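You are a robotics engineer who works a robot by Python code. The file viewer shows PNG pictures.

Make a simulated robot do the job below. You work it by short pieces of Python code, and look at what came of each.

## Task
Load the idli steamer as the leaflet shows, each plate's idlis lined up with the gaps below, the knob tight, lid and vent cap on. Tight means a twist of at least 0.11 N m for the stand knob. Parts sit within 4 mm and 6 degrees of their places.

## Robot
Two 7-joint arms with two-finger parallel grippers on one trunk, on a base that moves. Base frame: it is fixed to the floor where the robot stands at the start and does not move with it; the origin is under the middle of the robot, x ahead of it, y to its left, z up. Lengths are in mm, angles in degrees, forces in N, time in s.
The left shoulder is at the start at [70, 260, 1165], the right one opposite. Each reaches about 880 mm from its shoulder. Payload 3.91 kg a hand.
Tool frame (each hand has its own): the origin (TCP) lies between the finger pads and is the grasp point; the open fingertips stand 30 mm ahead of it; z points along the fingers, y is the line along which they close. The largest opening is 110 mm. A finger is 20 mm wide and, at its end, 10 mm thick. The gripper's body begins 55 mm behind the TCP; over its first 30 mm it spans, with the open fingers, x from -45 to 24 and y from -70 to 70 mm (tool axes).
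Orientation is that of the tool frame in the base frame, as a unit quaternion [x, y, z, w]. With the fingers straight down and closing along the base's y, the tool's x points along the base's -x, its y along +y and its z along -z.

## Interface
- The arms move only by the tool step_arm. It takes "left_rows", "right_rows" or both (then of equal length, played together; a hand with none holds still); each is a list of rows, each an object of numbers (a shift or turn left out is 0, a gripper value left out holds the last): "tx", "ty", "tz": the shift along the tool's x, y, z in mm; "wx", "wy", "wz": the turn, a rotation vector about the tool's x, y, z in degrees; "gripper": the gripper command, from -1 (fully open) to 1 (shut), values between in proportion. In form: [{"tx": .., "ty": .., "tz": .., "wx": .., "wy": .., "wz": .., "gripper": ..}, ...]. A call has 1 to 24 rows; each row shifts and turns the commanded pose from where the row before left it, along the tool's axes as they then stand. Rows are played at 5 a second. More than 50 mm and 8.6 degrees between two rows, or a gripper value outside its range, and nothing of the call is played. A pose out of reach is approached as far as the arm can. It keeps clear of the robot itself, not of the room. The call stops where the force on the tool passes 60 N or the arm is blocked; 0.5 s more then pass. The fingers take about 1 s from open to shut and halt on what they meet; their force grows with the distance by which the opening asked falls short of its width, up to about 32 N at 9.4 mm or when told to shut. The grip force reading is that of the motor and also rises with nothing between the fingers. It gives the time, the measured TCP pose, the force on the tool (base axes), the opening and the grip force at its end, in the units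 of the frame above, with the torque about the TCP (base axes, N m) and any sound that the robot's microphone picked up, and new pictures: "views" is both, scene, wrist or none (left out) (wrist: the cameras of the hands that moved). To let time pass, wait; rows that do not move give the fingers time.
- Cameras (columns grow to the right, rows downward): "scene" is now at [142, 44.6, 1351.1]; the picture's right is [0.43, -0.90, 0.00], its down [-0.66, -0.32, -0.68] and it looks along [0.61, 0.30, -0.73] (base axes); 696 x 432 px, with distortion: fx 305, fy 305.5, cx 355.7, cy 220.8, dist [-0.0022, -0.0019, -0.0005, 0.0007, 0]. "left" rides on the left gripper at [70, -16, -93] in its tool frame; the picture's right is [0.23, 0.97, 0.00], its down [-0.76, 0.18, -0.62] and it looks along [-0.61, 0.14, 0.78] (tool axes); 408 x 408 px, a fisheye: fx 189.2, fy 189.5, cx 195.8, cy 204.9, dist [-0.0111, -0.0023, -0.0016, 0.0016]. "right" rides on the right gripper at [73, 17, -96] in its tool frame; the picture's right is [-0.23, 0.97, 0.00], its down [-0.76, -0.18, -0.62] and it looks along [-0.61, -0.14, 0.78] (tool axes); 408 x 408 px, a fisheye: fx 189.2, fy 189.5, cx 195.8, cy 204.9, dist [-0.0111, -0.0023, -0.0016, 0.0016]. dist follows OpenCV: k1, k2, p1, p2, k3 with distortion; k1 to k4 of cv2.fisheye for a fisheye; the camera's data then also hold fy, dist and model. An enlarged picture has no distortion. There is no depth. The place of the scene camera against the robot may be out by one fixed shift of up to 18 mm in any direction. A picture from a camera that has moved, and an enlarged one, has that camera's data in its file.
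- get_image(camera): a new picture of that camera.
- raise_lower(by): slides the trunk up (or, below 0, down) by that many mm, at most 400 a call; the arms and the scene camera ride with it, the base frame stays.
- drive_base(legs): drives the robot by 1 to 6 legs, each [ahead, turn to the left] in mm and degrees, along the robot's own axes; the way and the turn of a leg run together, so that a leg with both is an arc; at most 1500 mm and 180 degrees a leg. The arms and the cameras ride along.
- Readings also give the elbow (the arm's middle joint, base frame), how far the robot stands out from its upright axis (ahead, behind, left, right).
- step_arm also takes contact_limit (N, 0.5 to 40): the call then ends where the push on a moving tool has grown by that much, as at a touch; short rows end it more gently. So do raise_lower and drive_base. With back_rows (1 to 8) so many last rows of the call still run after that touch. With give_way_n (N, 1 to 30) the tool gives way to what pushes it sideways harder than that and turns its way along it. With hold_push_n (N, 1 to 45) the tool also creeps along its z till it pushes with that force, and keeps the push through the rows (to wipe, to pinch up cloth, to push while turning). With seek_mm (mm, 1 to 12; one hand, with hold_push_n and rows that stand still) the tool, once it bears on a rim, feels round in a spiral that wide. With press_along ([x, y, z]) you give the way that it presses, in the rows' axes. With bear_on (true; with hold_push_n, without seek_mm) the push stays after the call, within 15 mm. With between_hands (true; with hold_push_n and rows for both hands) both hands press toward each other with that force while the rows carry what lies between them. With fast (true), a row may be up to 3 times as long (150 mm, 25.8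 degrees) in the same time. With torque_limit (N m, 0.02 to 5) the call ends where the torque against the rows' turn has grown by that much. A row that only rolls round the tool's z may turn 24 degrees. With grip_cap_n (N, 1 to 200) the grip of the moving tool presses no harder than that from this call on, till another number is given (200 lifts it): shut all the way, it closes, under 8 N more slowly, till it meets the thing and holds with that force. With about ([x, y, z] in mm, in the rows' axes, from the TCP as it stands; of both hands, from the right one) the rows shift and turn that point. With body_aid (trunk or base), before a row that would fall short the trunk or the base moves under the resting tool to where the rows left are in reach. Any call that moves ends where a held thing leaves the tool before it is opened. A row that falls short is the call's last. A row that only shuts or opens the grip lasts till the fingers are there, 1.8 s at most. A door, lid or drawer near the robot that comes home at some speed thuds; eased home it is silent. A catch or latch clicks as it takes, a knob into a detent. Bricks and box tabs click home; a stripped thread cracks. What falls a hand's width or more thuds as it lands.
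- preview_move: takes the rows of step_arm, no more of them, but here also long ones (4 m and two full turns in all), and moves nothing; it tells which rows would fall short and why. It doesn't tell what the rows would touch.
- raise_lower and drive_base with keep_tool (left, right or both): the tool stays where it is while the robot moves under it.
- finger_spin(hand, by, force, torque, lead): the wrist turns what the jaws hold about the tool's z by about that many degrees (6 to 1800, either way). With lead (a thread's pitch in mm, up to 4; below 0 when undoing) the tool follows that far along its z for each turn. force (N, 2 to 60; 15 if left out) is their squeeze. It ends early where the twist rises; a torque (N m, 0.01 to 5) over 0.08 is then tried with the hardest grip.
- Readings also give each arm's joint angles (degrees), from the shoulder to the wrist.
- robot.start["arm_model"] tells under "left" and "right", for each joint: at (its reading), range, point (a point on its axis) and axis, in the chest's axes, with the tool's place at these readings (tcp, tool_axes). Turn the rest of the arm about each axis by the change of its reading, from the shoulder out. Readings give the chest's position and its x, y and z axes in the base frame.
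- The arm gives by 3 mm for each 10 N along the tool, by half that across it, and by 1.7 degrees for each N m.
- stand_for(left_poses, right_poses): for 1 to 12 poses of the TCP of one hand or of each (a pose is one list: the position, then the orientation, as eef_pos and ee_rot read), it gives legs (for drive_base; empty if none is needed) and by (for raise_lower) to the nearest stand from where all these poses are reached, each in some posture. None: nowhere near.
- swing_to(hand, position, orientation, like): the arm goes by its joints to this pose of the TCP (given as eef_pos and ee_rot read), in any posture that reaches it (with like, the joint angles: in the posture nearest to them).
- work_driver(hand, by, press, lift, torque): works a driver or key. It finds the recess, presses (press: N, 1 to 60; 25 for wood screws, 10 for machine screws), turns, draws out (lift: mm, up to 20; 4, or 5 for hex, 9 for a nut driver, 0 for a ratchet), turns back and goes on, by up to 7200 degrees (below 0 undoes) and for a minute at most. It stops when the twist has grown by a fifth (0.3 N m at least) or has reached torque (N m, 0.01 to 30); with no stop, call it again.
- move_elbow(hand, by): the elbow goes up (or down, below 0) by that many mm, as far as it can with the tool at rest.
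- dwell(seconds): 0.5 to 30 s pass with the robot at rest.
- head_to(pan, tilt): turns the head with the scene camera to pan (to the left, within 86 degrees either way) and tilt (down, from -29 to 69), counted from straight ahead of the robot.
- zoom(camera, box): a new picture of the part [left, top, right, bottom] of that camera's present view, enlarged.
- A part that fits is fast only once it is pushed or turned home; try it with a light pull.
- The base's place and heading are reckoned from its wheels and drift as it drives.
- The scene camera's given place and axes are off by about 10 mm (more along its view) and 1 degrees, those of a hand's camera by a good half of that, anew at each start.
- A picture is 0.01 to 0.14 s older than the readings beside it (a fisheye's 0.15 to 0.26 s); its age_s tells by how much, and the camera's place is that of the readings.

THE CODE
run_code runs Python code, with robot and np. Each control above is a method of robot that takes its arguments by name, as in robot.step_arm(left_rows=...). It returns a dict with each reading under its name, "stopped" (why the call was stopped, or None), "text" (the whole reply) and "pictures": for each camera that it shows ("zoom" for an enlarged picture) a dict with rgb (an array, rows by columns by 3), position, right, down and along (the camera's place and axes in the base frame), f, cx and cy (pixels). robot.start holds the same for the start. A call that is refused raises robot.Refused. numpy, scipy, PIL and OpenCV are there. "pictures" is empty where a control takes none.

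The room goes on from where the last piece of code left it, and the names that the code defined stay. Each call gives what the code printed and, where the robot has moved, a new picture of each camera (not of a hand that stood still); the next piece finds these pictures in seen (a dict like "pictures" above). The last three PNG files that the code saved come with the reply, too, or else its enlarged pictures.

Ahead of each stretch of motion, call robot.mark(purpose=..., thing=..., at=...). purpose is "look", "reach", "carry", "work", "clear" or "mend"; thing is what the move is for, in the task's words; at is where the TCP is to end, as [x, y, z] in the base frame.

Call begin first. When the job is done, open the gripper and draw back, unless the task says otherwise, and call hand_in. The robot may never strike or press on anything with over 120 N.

Request:
begin()

```text
The code runs in /workdir/runs/start0.
clock: 0.0
left_eef_pos: [404.6, 498.5, 1103.6]
left_ee_rot: [0.0, 1.0, 0.0, 0.0]
left_wrist_force: [0.6, 0.0, 0.3]
left_ft_torque: [0.01, 0.0, 0.01]
left_finger_gap: 110.2
left_grip_force: 0.0
left_joint angles: [-13.6, 131.8, 12.7, 111.4, -68.3, 35.3, 128.3]
left_elbow: [160.7, 537.9, 1408.4]
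right_eef_pos: [315.3, 26.9, 1179.2]
right_ee_rot: [0.0, 1.0, 0.0, 0.0]
right_wrist_force: [-0.1, -0.3, -0.2]
right_ft_torque: [-0.01, 0.0, 0.02]
right_finger_gap: 110.2
right_grip_force: 0.0
right_joint angles: [136.3, -0.4, -82.2, 110.7, -75.9, 45.0, -149.7]
right_elbow: [327.1, -228.0, 1443.3]
trunk travel left (down, up): [-675.0, 265.0]
robot x, y, heading: [-0.1, 4.4, 0.0]
stands out: [457.0, 284.0, 620.0, 323.0]
chest position: [-0.4, -0.4, 1164.3]
chest axes: [[1.0, 0.0, -0.0001], [0.0, 1.0, -0.0002], [0.0001, 0.0002, 1.0]]
head pan, tilt: [25.8, 47.2]
at 0 s; pictures: scene, right, left
```

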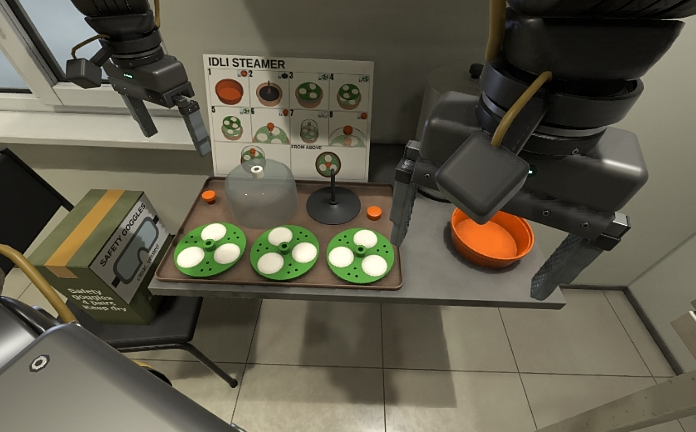

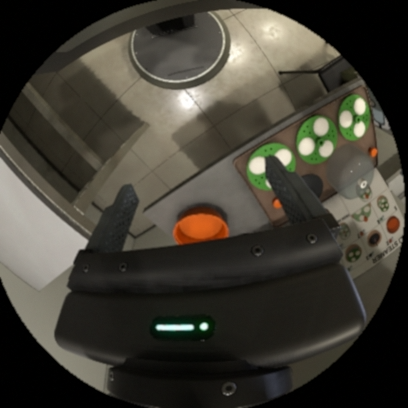

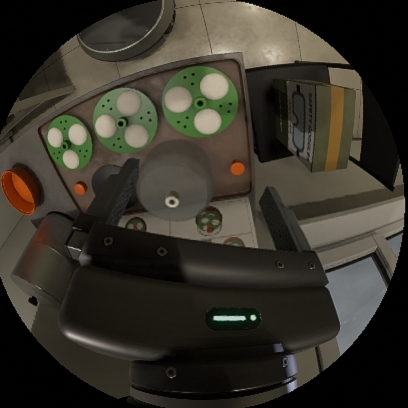

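```python
from PIL import Image
import json
print(robot.start.keys())
for k,p in robot.start['pictures'].items():
    print(k,{a:b for a,b in p.items() if a!='rgb'})
r=robot.zoom(camera='scene',box=[195,45,385,190])
print(r['text'])
z=r['pictures']['zoom']; print(z['rgb'].shape,{a:b for a,b in z.items() if a!='rgb'})
Image.fromarray(z['rgb']).save('leaf.png')
r=robot.zoom(camera='scene',box=[160,150,420,300])
Image.fromarray(r['pictures']['zoom']['rgb']).save('tray.png')
r=robot.zoom(camera='scene',box=[420,170,570,300])
Image.fromarray(r['pictures']['zoom']['rgb']).save('pot.png')
```

```text
dict_keys(['stopped', 'text', 'clock', 'left_eef_pos', 'left_ee_rot', 'left_wrist_force', 'left_ft_torque', 'left_finger_gap', 'left_grip_force', 'left_joint angles', 'left_elbow', 'right_eef_pos', 'right_ee_rot', 'right_wrist_force', 'right_ft_torque', 'right_finger_gap', 'right_grip_force', 'right_joint angles', 'right_elbow', 'trunk travel left (down, up)', 'robot x, y, heading', 'stands out', 'chest position', 'chest axes', 'head pan, tilt', 'pictures', 'arm_model'])
scene {'position': array([ 142. ,   44.6, 1351.1]), 'right': array([ 4.346e-01, -9.006e-01,  2.000e-04]), 'down': array([-0.6607, -0.319 , -0.6795]), 'along': array([ 0.612 ,  0.2952, -0.7337]), 'f': 305.0, 'cx': 355.7, 'cy': 220.8, 'fy': 305.5, 'dist': array([-0.0022, -0.0019, -0.0005,  0.0007,  0.    ]), 'model': 'radial', 'age_s': 0.037}
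right {'position': array([ 241.7,   42.8, 1274.1]), 'right': array([2.286e-01, 9.735e-01, 9.000e-04]), 'down': array([ 0.762 , -0.1796,  0.6221]), 'along': array([ 0.6058, -0.1415, -0.783 ]), 'f': 189.2, 'cx': 195.8, 'cy': 204.9, 'fy': 189.5, 'dist': array([-0.0111, -0.0023, -0.0016,  0.0016]), 'model': 'fisheye', 'age_s': 0.169}
left {'position': array([ 332.1,  482. , 1195.8]), 'right': array([-2.279e-01,  9.737e-01, -1.000e-04]), 'down': array([0.7618, 0.1784, 0.6228]), 'along': array([ 0.6064,  0.1419, -0.7824]), 'f': 189.2, 'cx': 195.8, 'cy': 204.9, 'fy': 189.5, 'dist': array([-0.0111, -0.0023, -0.0016,  0.0016]), 'model': 'fisheye', 'age_s': 0.223}
2.99 times; it has an f, cx and cy of its own
(434, 696, 3) {'position': array([ 142. ,   44.6, 1351.1]), 'right': array([ 4.346e-01, -9.006e-01,  2.000e-04]), 'down': array([-0.6607, -0.319 , -0.6795]), 'along': array([ 0.612 ,  0.2952, -0.7337]), 'f': 912.7, 'cx': 545.2, 'cy': 526.0, 'age_s': 0.037}
at 0 s; pictures: leaf.png, tray.png, pot.png
```

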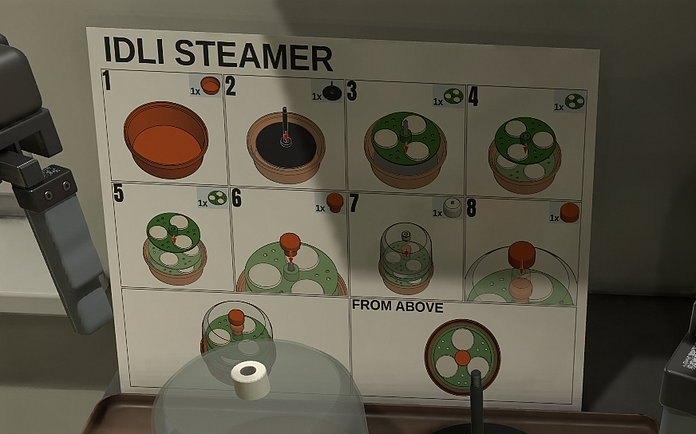

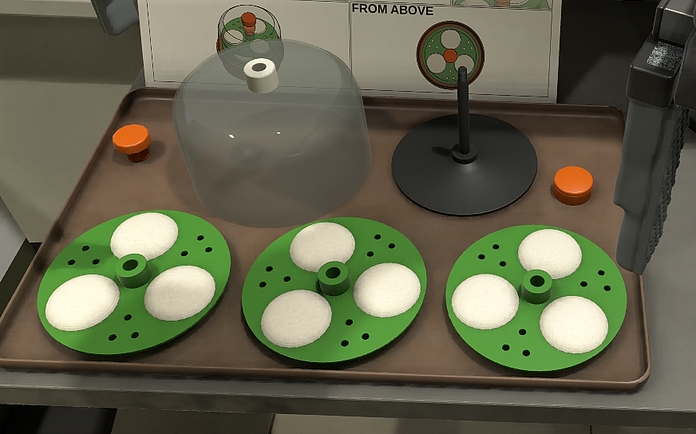

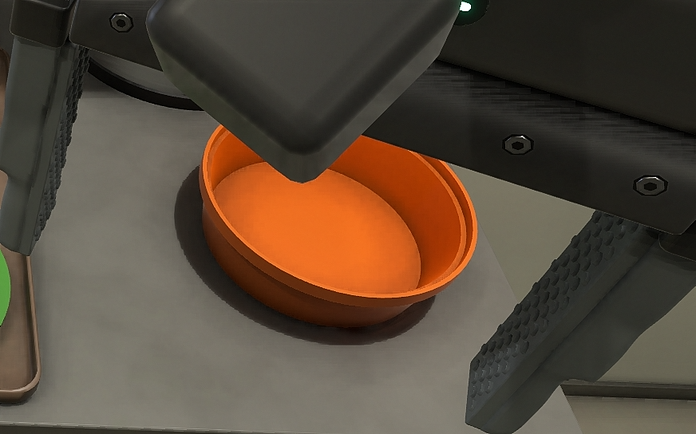

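```python
def zm(cam,box,name,up=1):
    r=robot.zoom(camera=cam,box=box); z=r['pictures']['zoom']
    im=Image.fromarray(z['rgb'])
    if up!=1: im=im.resize((int(im.width*up),int(im.height*up)),Image.LANCZOS)
    im.save(name); return z
zm('scene',[205,62,295,112],'a.png',1.6)
zm('scene',[285,62,378,115],'b.png',1.6)
zm('scene',[205,103,295,170],'c.png',1.6);
```

```text
at 0 s; pictures: a.png, b.png, c.png
```

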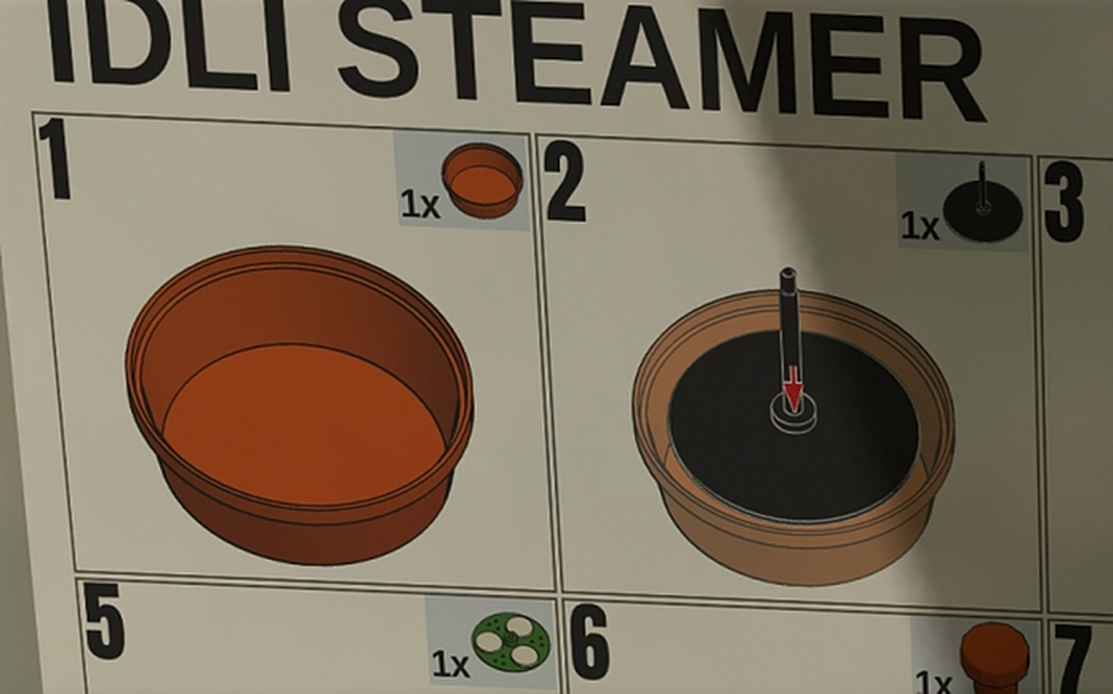

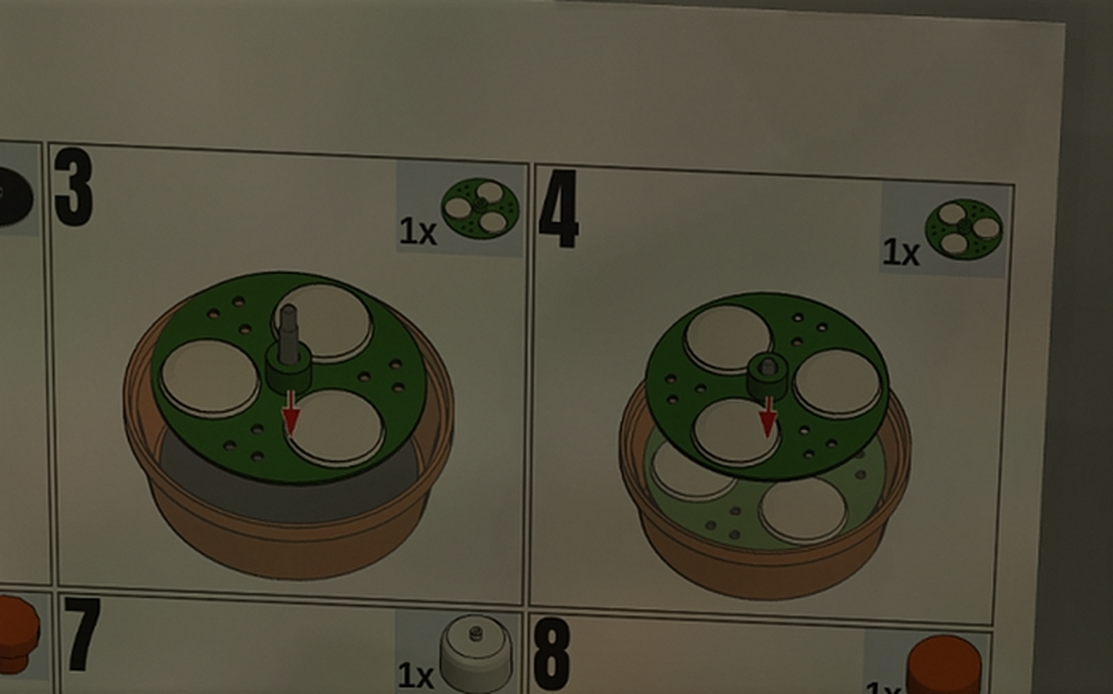

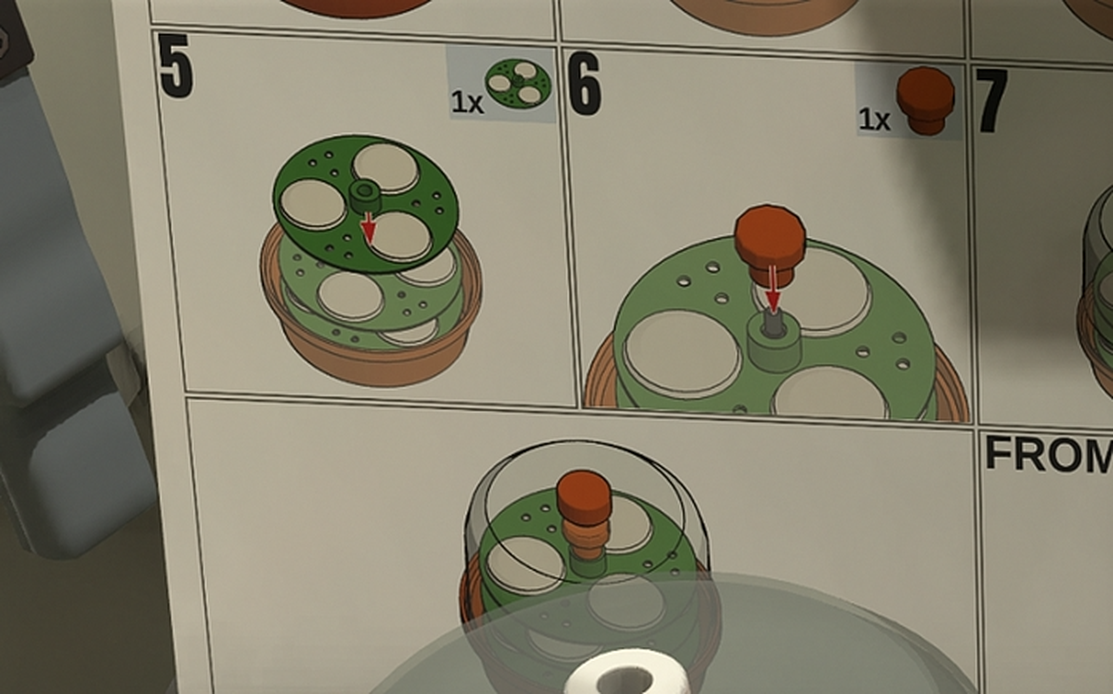

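```python
zm('scene',[285,105,378,182],'a.png',1.6)
zm('scene',[185,155,305,230],'b.png',1.6)
zm('scene',[295,160,400,235],'c.png',1.6);
```

```text
at 0 s; pictures: a.png, b.png, c.png
```

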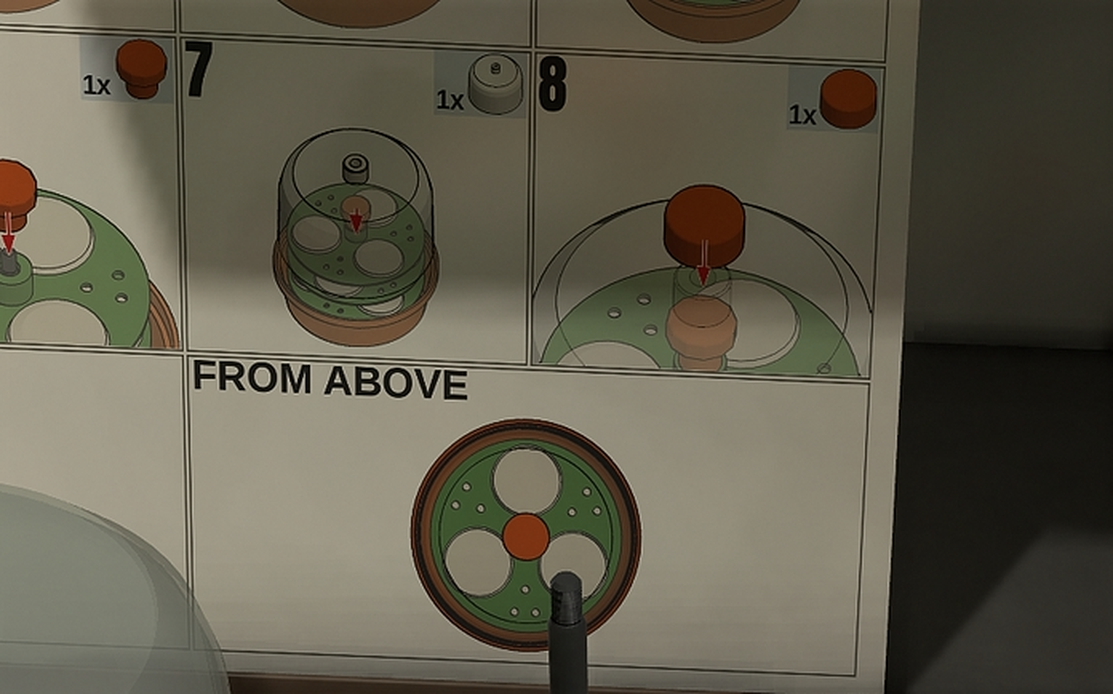

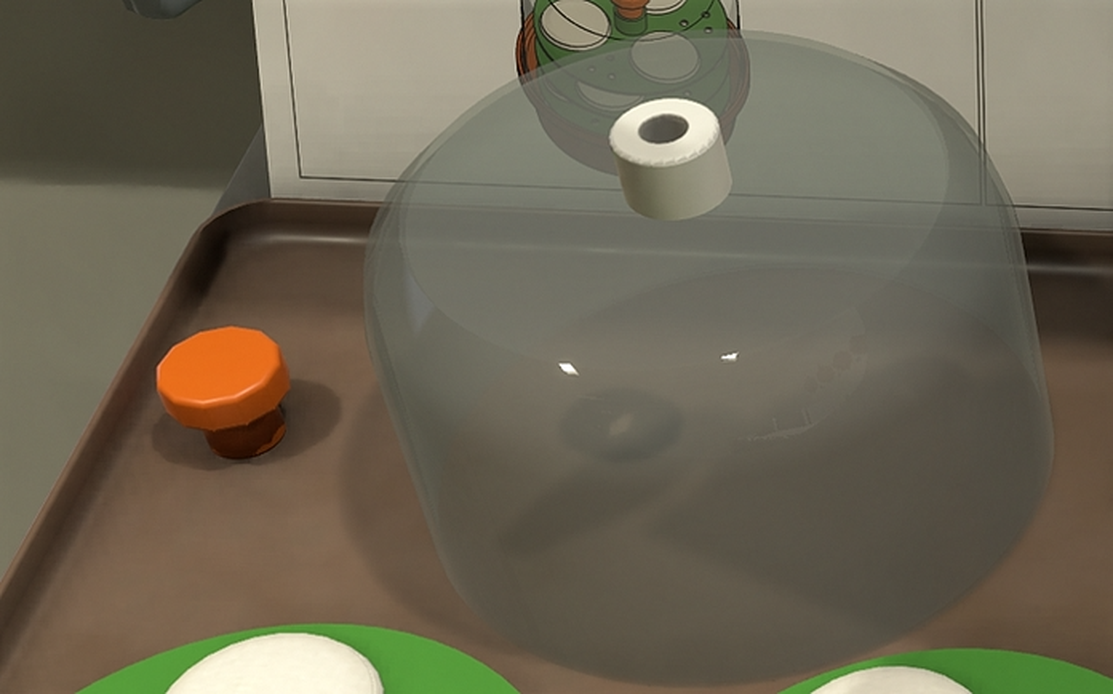

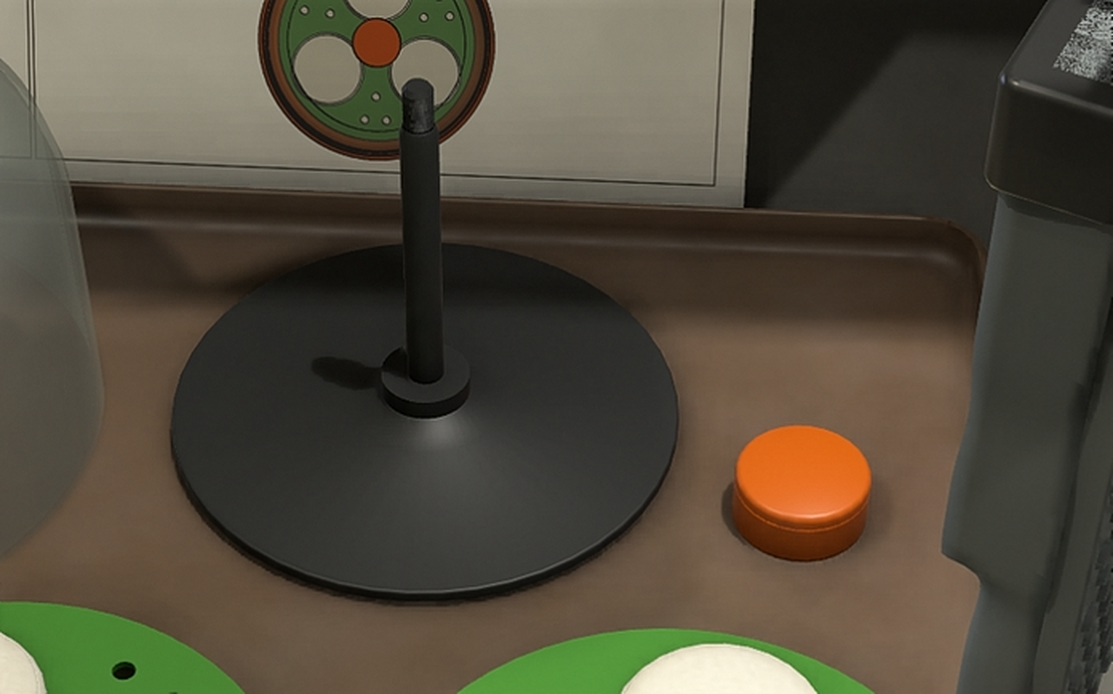

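```python
print(robot.start['left_ee_rot'],robot.start['left_eef_pos'],robot.start['right_ee_rot'])
print(robot.start['arm_model'])
zl1=zm('left',[30,50,150,210],'a.png',1.6)
zl2=zm('left',[130,50,260,220],'b.png',1.6)
zr1=zm('right',[235,80,390,220],'c.png',1.6)
for z in (zl1,zl2,zr1): print(z['rgb'].shape,{a:b for a,b in z.items() if a!='rgb'})
```

```text
[0.0, 1.0, 0.0, 0.0] [404.6, 498.5, 1103.6] [0.0, 1.0, 0.0, 0.0]
{'left': {'at': [-13.58, 131.79, 12.7, 111.37, -68.33, 35.31, 128.31], 'range': [[-66.0, 170.0], [-23.0, 147.0], [-147.0, 147.0], [2.0, 144.0], [-84.0, 84.0], [-115.0, 115.0], [-172.0, 172.0]], 'point': [[69.9, 187.5, 0.1], [69.9, 259.9, 0.1], [87.6, 344.5, 73.7], [159.6, 537.4, 243.2], [375.3, 462.6, 191.2], [403.1, 497.8, 128.0], [403.1, 497.8, 73.0]], 'axis': [[0.0, -1.0, -0.0002], [0.9721, 0.0001, -0.2347], [-0.1564, -0.7455, -0.6479], [0.043, 0.6503, -0.7585], [-0.5053, -0.6408, -0.578], [-0.7851, 0.6193, -0.0003], [-0.0002, 0.0002, 1.0]], 'slides': [False, False, False, False, False, False, False], 'tcp': [403.1, 497.7, -62.0], 'tool_axes': [[-1.0, -0.0007, -0.0002], [-0.0007, 1.0, -0.0002], [0.0002, -0.0002, -1.0]]}, 'right': {'at': [136.29, -0.38, -82.18, 110.69, -75.92, 45.04, -149.66], 'range': [[-66.0, 170.0], [-23.0, 147.0], [-147.0, 147.0], [2.0, 144.0], [-84.0, 84.0], [-115.0, 115.0], [-172.0, 172.0]], 'point': [[69.9, -188.1, 0.0], [69.9, -260.4, 0.0], [148.3, -259.7, 82.1], [328.1, -227.2, 276.3], [268.0, -1.7, 258.5], [315.4, 26.0, 203.7], [315.4, 26.1, 148.7]], 'axis': [[0.0, -1.0, -0.0002], [0.7229, 0.0002, -0.691], [0.6909, 0.0065, 0.7229], [-0.7155, -0.1363, 0.6851], [0.61, 0.356, 0.7079], [-0.5042, 0.8636, 0.0002], [0.0002, 0.0004, -1.0]], 'slides': [False, False, False, False, False, False, False], 'tcp': [315.5, 26.1, 13.7], 'tool_axes':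 [[-1.0, 0.001, -0.0002], [0.001, 1.0, 0.0004], [0.0002, 0.0004, -1.0]]}}
(408, 408, 3) {'position': array([ 332.1,  482. , 1195.8]), 'right': array([-2.279e-01,  9.737e-01, -1.000e-04]), 'down': array([0.7618, 0.1784, 0.6228]), 'along': array([ 0.6064,  0.1419, -0.7824]), 'f': 187.0, 'cx': 400.8, 'cy': 400.8, 'age_s': 0.223}
(408, 408, 3) {'position': array([ 332.1,  482. , 1195.8]), 'right': array([-2.279e-01,  9.737e-01, -1.000e-04]), 'down': array([0.7618, 0.1784, 0.6228]), 'along': array([ 0.6064,  0.1419, -0.7824]), 'f': 329.8, 'cx': 206.0, 'cy': 380.4, 'age_s': 0.223}
(408, 408, 3) {'position': array([ 241.7,   42.8, 1274.1]), 'right': array([2.286e-01, 9.735e-01, 9.000e-04]), 'down': array([ 0.762 , -0.1796,  0.6221]), 'along': array([ 0.6058, -0.1415, -0.783 ]), 'f': 179.1, 'cx': 23.7, 'cy': 383.9, 'age_s': 0.169}
at 0 s; pictures: a.png, b.png, c.png
```

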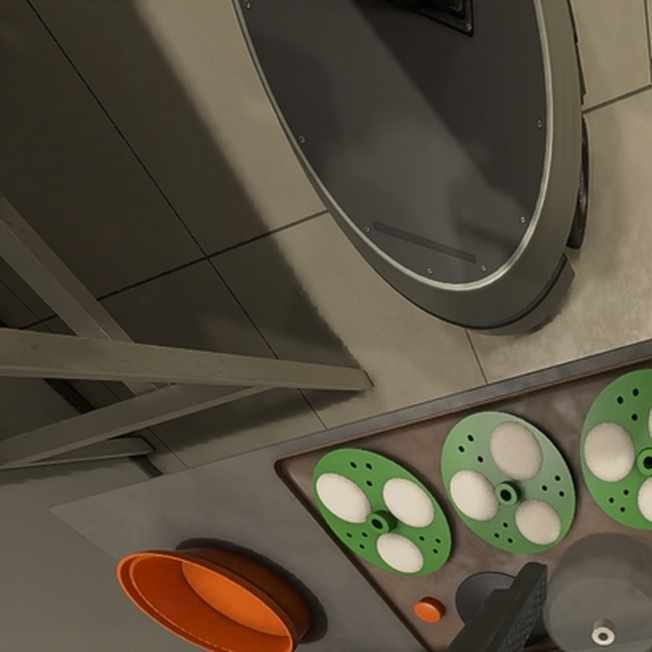

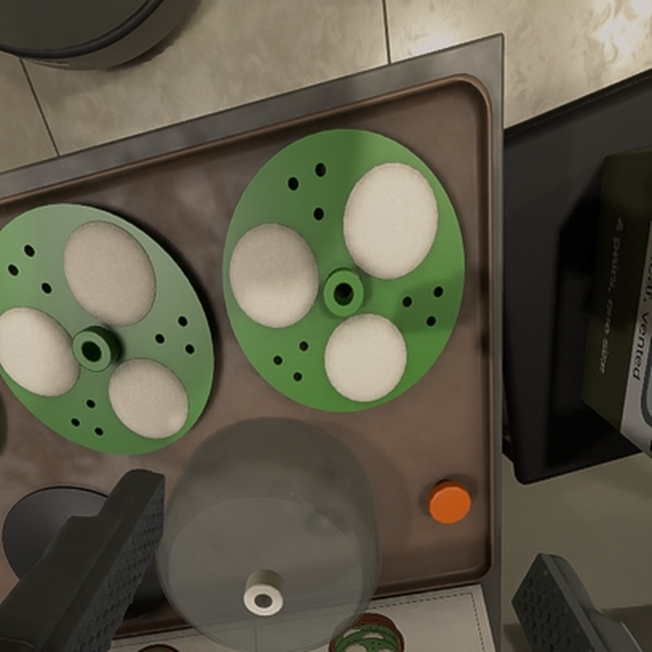

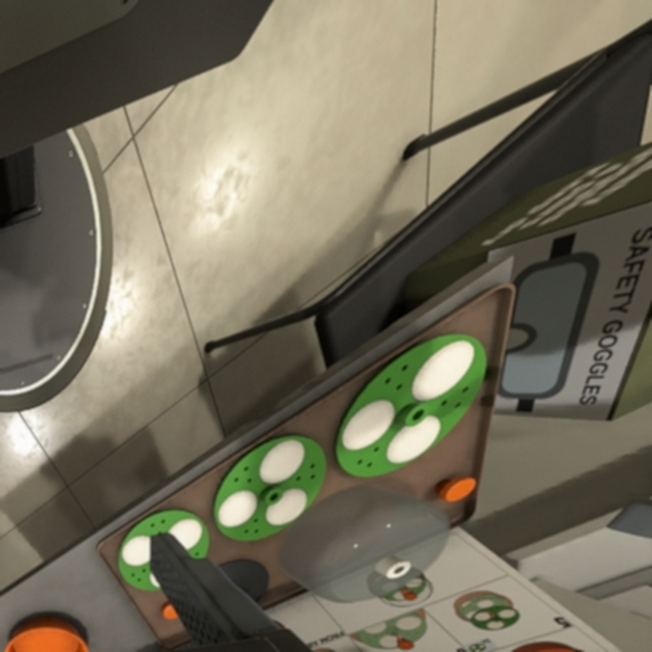

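```python
import cv2, pickle
from scipy.spatial.transform import Rotation as Rot
from scipy.optimize import least_squares
from scipy import ndimage as ndi
np.set_printoptions(precision=2,suppress=True,linewidth=160)
def camR(p):
    M=np.array([p['right'],p['down'],p['along']],float).T
    u,s,vt=np.linalg.svd(M); return u@vt
def ray_c(p,uv):
    uv=np.atleast_2d(np.array(uv,float))
    K=np.array([[p['f'],0,p['cx']],[0,p.get('fy',p['f']),p['cy']],[0,0,1]])
    m=p.get('model')
    if m=='fisheye':
        x=(uv[:,0]-p['cx'])/p['f']; y=(uv[:,1]-p['cy'])/p['fy']
        td=np.hypot(x,y); th=td.copy(); k=p['dist']
        for _ in range(20): th=td/(1+k[0]*th**2+k[1]*th**4+k[2]*th**6+k[3]*th**8)
        s=np.sin(th)/np.maximum(td,1e-12)
        d=np.c_[x*s,y*s,np.cos(th)]
    elif m=='radial':
        n=cv2.undistortPoints(uv.reshape(-1,1,2),K,np.array(p['dist'])).reshape(-1,2)
        d=np.c_[n,np.ones(len(n))]
    else:
        d=np.c_[(uv[:,0]-p['cx'])/p['f'],(uv[:,1]-p['cy'])/p['f'],np.ones(len(uv))]
    return d/np.linalg.norm(d,axis=1,keepdims=True)
def proj_c(p,Pc):
    Pc=np.atleast_2d(Pc); m=p.get('model')
    if m=='fisheye':
        r=np.hypot(Pc[:,0],Pc[:,1]); th=np.arctan2(r,Pc[:,2]); k=p['dist']
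        td=th*(1+k[0]*th**2+k[1]*th**4+k[2]*th**6+k[3]*th**8)
        return np.c_[p['cx']+p['f']*td*Pc[:,0]/r,p['cy']+p['fy']*td*Pc[:,1]/r]
    if m=='radial':
        K=np.array([[p['f'],0,p['cx']],[0,p['fy'],p['cy']],[0,0,1]])
        return cv2.projectPoints(Pc.astype(float),np.zeros(3),np.zeros(3),K,np.array(p['dist']))[0].reshape(-1,2)
    return np.c_[p['cx']+p['f']*Pc[:,0]/Pc[:,2],p['cy']+p['f']*Pc[:,1]/Pc[:,2]]
def proj(p,P): return proj_c(p,(np.atleast_2d(P)-p['position'])@camR(p))
def ray(p,uv): return ray_c(p,uv)@camR(p).T
def onz(p,uv,z):
    d=ray(p,uv); return p['position']+d*((z-p['position'][2])/d[:,2])[:,None]
def tri(obs):
    A=np.zeros((3,3));b=np.zeros(3)
    for p,uv in obs:
        d=ray(p,uv)[0]; M=np.eye(3)-np.outer(d,d); A+=M; b+=M@p['position']
    X=np.linalg.solve(A,b)
    return X,[float(np.linalg.norm(np.cross(X-p['position'],ray(p,uv)[0]))) for p,uv in obs]
S0=robot.start['pictures']
# rough points
for nm,s,l,rr in [('p1 hub',(208.5,242),(200,102),(354,117)),('p2',(284,245),(122,122),(319,141)),('p3',(360.5,248),(66.5,144),None),('lid',(257,168.5),(172,201),(364,186)),('knob',(208,194.5),(237.5,168),(374,153)),('cap',(374,211),(80,188),(277,203))]:
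    o=[(S0['scene'],s),(S0['left'],l)]+([(S0['right'],rr)] if rr else [])
    print(nm,*tri(o))
def zat(cam,P,half,base=None):
    p=base if base is not None else robot.get_image(camera=cam)['pictures'][cam]
    u,v=proj(p,P)[0]
    H,W=p['rgb'].shape[:2]
    hx=half*W/H if cam=='scene' else half
    box=[max(0,u-hx),max(0,v-half),min(W,u+hx),min(H,v+half)]
    return robot.zoom(camera=cam,box=[float(b) for b in box])['pictures']['zoom']
```

```text
p1 hub [375.07 501.05 831.43] [11.011082481506778, 1.092934349121296, 10.451987319637311]
p2 [442.38 355.64 831.23] [5.947924916920833, 0.8258657160227321, 5.702073024943196]
p3 [507.56 210.09 830.86] [1.0672273429865755, 1.0672273429867947]
lid [548.76 487.17 924.67] [2.8544927561886393, 4.314342091928494, 6.871322276576157]
knob [489.84 610.49 843.11] [5.866251947446535, 1.7895829847537237, 6.172350484328999]
cap [643.43 227.27 815.26] [8.171658084962232, 1.233033523177872, 8.593801793794748]
at 0 s; pictures: none, as the robot has not moved
```

```python
PL={1:np.array([375,501,820.]),2:np.array([442,356,820.]),3:np.array([508,210,820.])}
Z0={}
for i,P in PL.items():
    Z0['scene',i]=zat('scene',P,36,S0['scene'])
    Z0['left',i]=zat('left',P,{1:42,2:38,3:34}[i],S0['left'])
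    Z0['right',i]=zat('right',P,34,S0['right'])
def mont(ims,name,cols=3,h=None):
    ims=[i['rgb'] if isinstance(i,dict) else i for i in ims]
    H=max(i.shape[0] for i in ims);W=max(i.shape[1] for i in ims)
    rows=(len(ims)+cols-1)//cols
    o=np.zeros((H*rows,W*cols,3),np.uint8)
    for k,i in enumerate(ims): o[(k//cols)*H:(k//cols)*H+i.shape[0],(k%cols)*W:(k%cols)*W+i.shape[1]]=i
    Image.fromarray(o).save(name)
mont([Z0['scene',i] for i in (1,2,3)],'a.png',2)
mont([Z0[c,i] for c in('left','right') for i in (1,2,3)],'b.png',3)
for k,z in Z0.items(): print(k,z['f'],z['cx'],z['cy'],z['along'])
```

```text
('scene', 1) 1821.1 1194.7 49.3 [ 0.61  0.3  -0.73]
('left', 1) 607.0 183.5 613.7 [ 0.61  0.14 -0.78]
('right', 1) 227.4 -79.9 487.5 [ 0.61 -0.14 -0.78]
('scene', 2) 1826.4 760.6 42.6 [ 0.61  0.3  -0.73]
('left', 2) 638.1 518.2 567.8 [ 0.61  0.14 -0.78]
('right', 2) 518.2 -267.5 464.6 [ 0.61 -0.14 -0.78]
('scene', 3) 1830.3 320.4 33.5 [ 0.61  0.3  -0.73]
('left', 3) 504.4 681.3 447.7 [ 0.61  0.14 -0.78]
('right', 3) 837.4 -203.9 411.8 [ 0.61 -0.14 -0.78]
at 0 s; pictures: a.png, b.png
```

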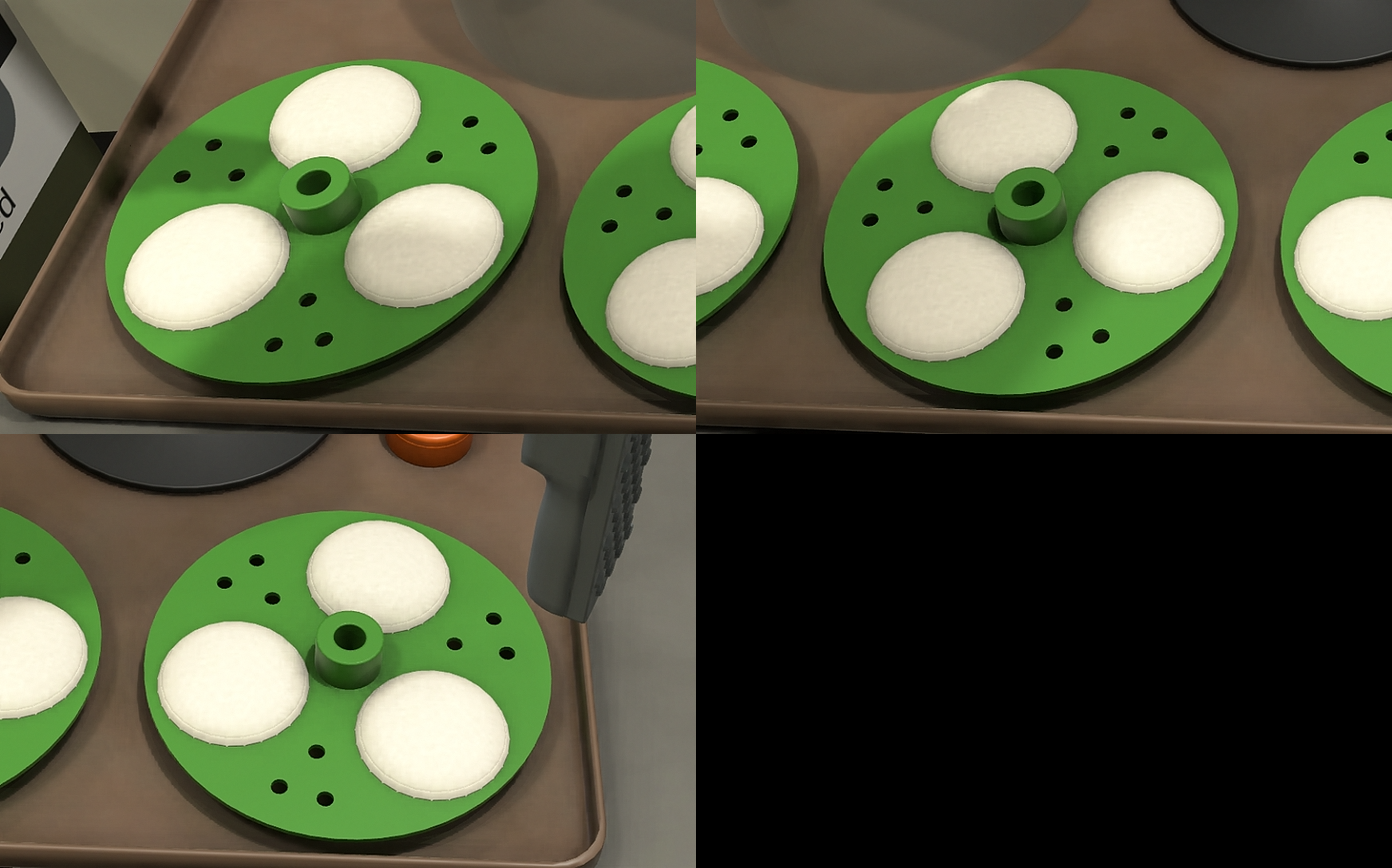

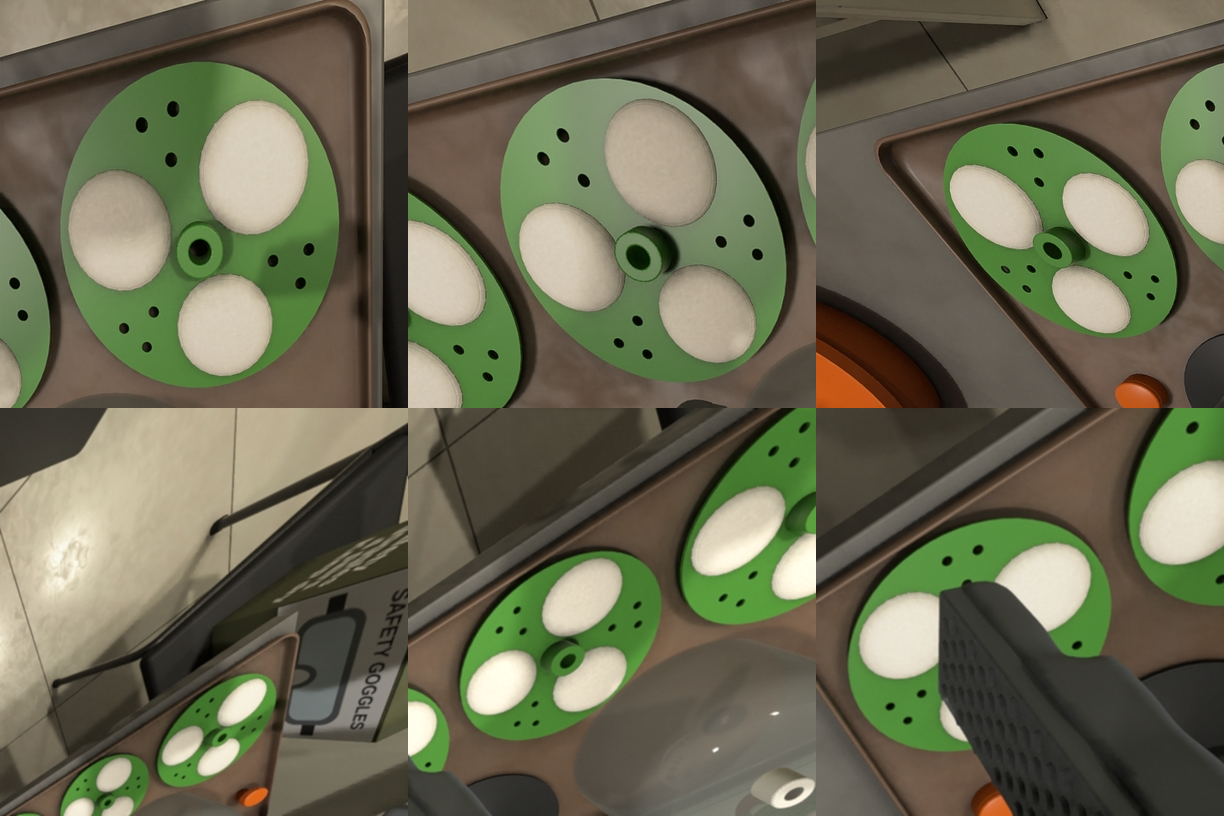

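```python
def holes(z,amin=6,amax=900,thr=0.55):
    im=z['rgb'].astype(float); g=im[...,1]
    green=(g>im[...,0]*1.12)&(g>im[...,2]*1.15)
    bg=cv2.medianBlur(z['rgb'][...,1].copy(),41).astype(float)
    m=(g<bg*thr)
    lab,n=ndi.label(m); out=[]
    for i,sl in enumerate(ndi.find_objects(lab),1):
        mk=lab==i; a=mk.sum()
        if a<amin or a>amax: continue
        ring=ndi.binary_dilation(mk,iterations=5)&~ndi.binary_dilation(mk,iterations=2)
        if green[ring].mean()<0.92: continue
        ys,xs=np.nonzero(mk); ev=np.linalg.eigvalsh(np.cov(np.c_[xs,ys].T)+np.eye(2)/12)
        if ev[1]/ev[0]>5 or a<0.85*4*np.pi*np.sqrt(ev[0]*ev[1]): continue
        out.append((xs.mean(),ys.mean(),a))
    return np.array(out).reshape(-1,3)
for k,z in Z0.items():
    h=holes(z); P=onz(z,h[:,:2],818) if len(h) else np.zeros((0,3))
    d=P[:,:2]-PL[k[1]][:2]; 
    print(k,len(h)); 
    print(np.c_[np.hypot(*d.T),np.degrees(np.arctan2(d[:,1],d[:,0])),h[:,2]].T)
zm('right',[20,60,220,260],'a.png',2)
Image.fromarray(S0['right']['rgb']).resize((1020,1020),Image.LANCZOS).save('b.png')
zm('scene',[400,200,696,432],'c.png',1.4);
```

```text
('scene', 1) 13
[[  56.78   73.02   53.92   37.43   53.98   72.79   26.34   98.3   114.36   95.53   35.46   52.3    54.93]
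 [  -7.26   86.22  -24.57  -10.36   92.43   99.32   73.33  -56.2   -62.67  -65.8  -160.97 -146.61 -164.51]
 [ 143.    147.    144.    147.    153.    156.    628.    153.    158.    163.    182.    196.    193.  ]]
('left', 1) 12
[[  56.09   56.51   38.02    4.96   58.56   40.71  104.6    59.37   43.2   107.21   61.29   61.62]
 [-152.41 -135.72 -143.33   11.11   99.5    90.2   -65.79   83.55  -23.68  -57.    -31.97  -16.62]
 [ 152.    148.    136.    441.    104.    100.     96.     93.     88.     87.     83.     78.  ]]
('right', 1) 1
[[45.76]
 [88.08]
 [10.  ]]
('scene', 2) 15
[[  56.63  138.13   55.55  130.83  123.77  140.14   38.11  117.88   64.39   14.97   45.67   64.08   38.97   56.91   57.72]
 [   0.96   94.39  -16.06  -46.26   98.31  101.95   -5.64  -49.77  100.99   59.77  108.3   115.64 -136.21 -126.07 -142.61]
 [ 134.    138.    139.     53.    149.     57.    147.    143.    152.    636.    160.    159.    180.    186.    194.  ]]
('left', 2) 13
[[  58.45   59.52   40.69   55.15   37.26   11.36   55.82   44.17   62.56  142.23  126.26   62.17  140.79]
 [-134.77 -118.77 -124.98  115.75  106.08  -45.64   98.73  -13.09  -19.91  -53.51  -48.8    -4.82  -45.62]
 [ 131.    123.    119.    106.    100.    425.     98.     81.     75.     72.     72.     70.     66.  ]]
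('right', 2) 17
[[ 168.94  152.63  158.74  133.92  116.94  131.48   56.62   57.17   57.91   38.69   58.41   39.15   15.73   46.53   64.94   65.13  128.43]
 [ 133.35  134.37  127.41  100.79   96.22   92.26  112.95 -134.62   96.37  102.59 -118.13 -124.24   38.54  -10.96  -18.52   -3.5   -47.89]
 [  64.     57.     54.     38.     35.     31.     35.     31.     31.     30.     31.     31.    136.     22.     20.     20.     14.  ]]
('scene', 3) 11
[[ 131.3    56.2    57.03   38.21   56.14    7.83   39.06   57.59   43.62   61.3    61.77]
 [  95.53   63.44   79.79   72.92  -47.28   21.27  -57.17  -63.66 -169.46 -177.49 -162.14]
 [ 141.    140.    143.    144.    149.    641.    151.    159.    184.    192.    196.  ]]
('left', 3) 12
[[ 149.66  133.23   57.1    55.02   38.04   21.48   47.81   66.15   36.72   53.77   65.82   55.73]
 [ 135.76  135.26 -155.22 -171.9  -160.21  -56.94  -51.4   -58.4    59.66   71.5   -44.05   54.65]
 [  83.     79.     69.     70.     61.    214.     47.     43.     44.     44.     38.     40.  ]]
('right', 3) 8
[[ 133.08   53.94   56.56  125.49   54.65   51.59   70.08   70.12]
 [ 134.64 -170.43 -153.26   91.81   68.19  -50.41  -57.41  -43.65]
 [ 102.     76.     75.     57.     59.     52.     49.     48.  ]]
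at 0 s; pictures: a.png, b.png, c.png
```

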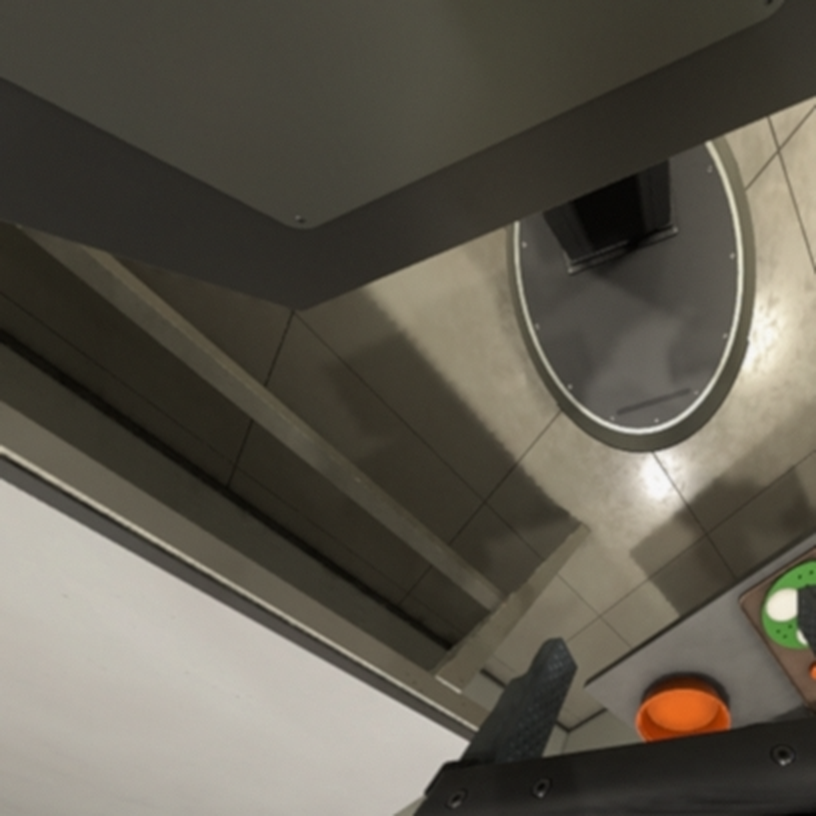

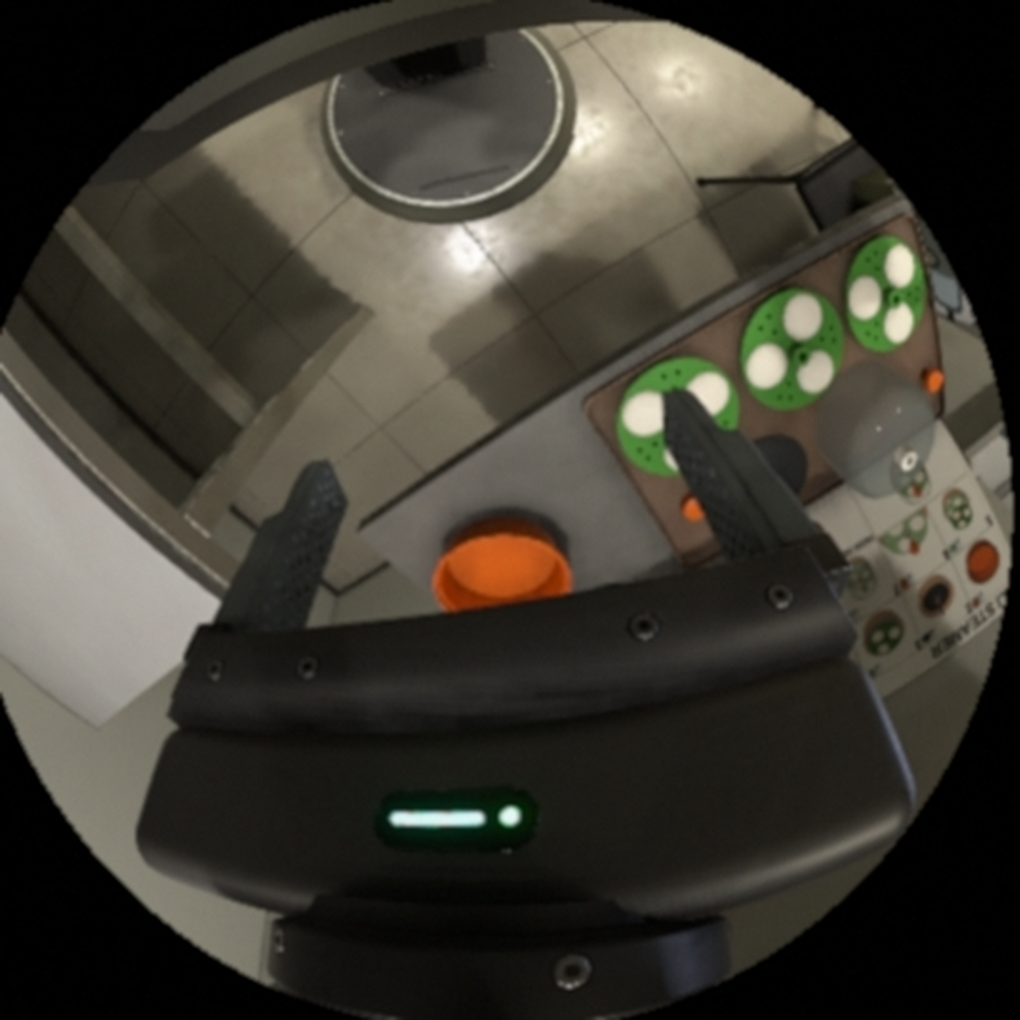

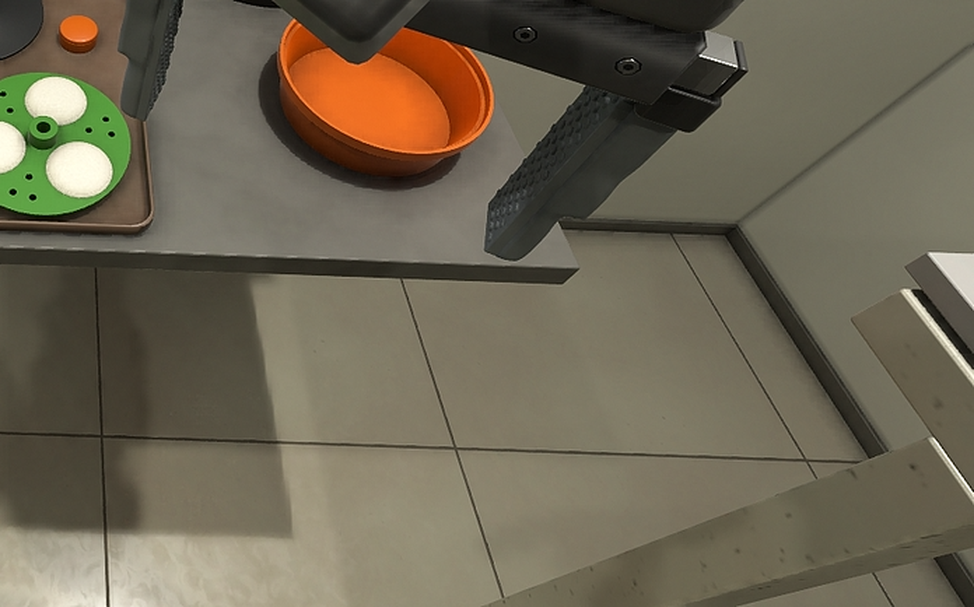

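```python
R0=S0['right']
print('foot',onz(R0,np.array([372,313])/2.5,0), 'base front',onz(R0,np.array([[445,222],[575,110],[322,110]])/2.5,100))
print('table corner',onz(R0,np.array([362,527])/2.5,800),onz(S0['scene'],[[565,301],[150,289]],800))
print('leg top',tri([(R0,np.array([190,512])/2.5),(S0['scene'],(400+905/3.29,200+292/3.29))]))
print('board corner ray',ray(R0,np.array([100,727])/2.5),ray(S0['scene'],(400+928/3.29,200+254/3.29)))
print('chair foot',onz(R0,np.array([700,182])/2.5,0))
# observations
def plate_holes(x,y,z,a,r1,r2,dl):
    o=[]
    for k in range(3):
        b=a+k*2*np.pi/3
        for r,e in((r1,0),(r2,dl),(r2,-dl)): o.append([x+r*np.cos(b+e),y+r*np.sin(b+e),z])
    return np.array(o)
pl0={1:[377,500,np.radians(-25)],2:[445,356,np.radians(-10)],3:[510,208,np.radians(-50)]}
OBS=[]
for (c,i),z in Z0.items():
    h=holes(z)
    P=onz(z,h[:,:2],818)
    for (u,v,a),p in zip(h,P):
        best=None
        for j in(1,2,3):
            M=plate_holes(pl0[j][0],pl0[j][1],818,pl0[j][2],40,58,np.radians(8))
            d=np.linalg.norm(M-p,axis=1)
            if best is None or d.min()<best[0]: best=(d.min(),j,int(d.argmin()))
        print(c,i,best[1:],round(best[0],1),p[:2]) if c=='scene' else None
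```

```text
foot [[ 472.9  -342.31    0.  ]] base front [[ 280.02  -72.41  100.  ]
 [  61.03  285.74  100.  ]
 [-103.31 -276.07  100.  ]]
table corner [[ 593.8  -215.91  800.  ]] [[ 586.96 -201.29  800.  ]
 [ 247.63  562.74  800.  ]]
leg top (array([ 303.63,  -78.21, 1181.03]), [13.486661989943709, 13.486661989943501])
board corner ray [[ 0.49 -0.85 -0.21]] [[ 0.65 -0.49 -0.58]]
chair foot [[272.35 607.83   0.  ]]
scene 1 (1, 1) 10.8 [431.32 493.83]
scene 1 (1, 5) 15.9 [379.81 573.86]
scene 1 (1, 1) 9.5 [424.03 478.58]
scene 1 (1, 0) 11.3 [411.82 494.27]
scene 1 (1, 5) 7.9 [372.71 554.93]
scene 1 (1, 4) 16.3 [363.21 572.83]
scene 1 (1, 3) 16.3 [382.56 526.24]
scene 1 (2, 5) 7.3 [429.68 419.31]
scene 1 (2, 3) 7.0 [427.51 399.41]
scene 1 (2, 4) 7.6 [414.16 413.86]
scene 1 (1, 6) 12.7 [341.48 489.44]
scene 1 (1, 8) 6.2 [331.33 472.22]
scene 1 (1, 8) 13.1 [322.07 486.33]
scene 2 (2, 1) 5.3 [498.62 356.95]
scene 2 (1, 1) 10.7 [431.42 493.72]
scene 2 (2, 2) 5.4 [495.38 340.63]
scene 2 (3, 5) 5.3 [532.45 261.47]
scene 2 (1, 1) 9.5 [424.12 478.47]
scene 2 (1, 0) 10.0 [412.99 493.1 ]
scene 2 (2, 0) 5.5 [479.93 352.26]
scene 2 (3, 4) 4.1 [518.13 266.  ]
scene 2 (2, 5) 7.2 [429.72 419.21]
scene 2 (2, 3) 30.7 [449.54 368.93]
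scene 2 (2, 3) 6.8 [427.66 399.36]
scene 2 (2, 4) 7.4 [414.27 413.77]
scene 2 (2, 6) 6.5 [413.86 329.03]
scene 2 (2, 7) 6.6 [408.49 310.01]
scene 2 (2, 8) 6.9 [396.14 320.95]
scene 3 (2, 2) 5.5 [495.35 340.69]
scene 3 (3, 5) 4.2 [533.13 260.27]
scene 3 (3, 4) 4.2 [518.11 266.13]
scene 3 (3, 3) 4.6 [519.22 246.53]
scene 3 (3, 1) 7.0 [546.09 168.76]
scene 3 (3, 3) 33.8 [515.29 212.84]
scene 3 (3, 0) 6.5 [529.18 177.18]
scene 3 (3, 2) 7.2 [533.56 158.39]
scene 3 (3, 6) 5.6 [465.12 202.02]
scene 3 (3, 8) 5.4 [446.76 207.31]
scene 3 (3, 7) 5.7 [449.21 191.06]
at 0 s; pictures: none, as the robot has not moved
```

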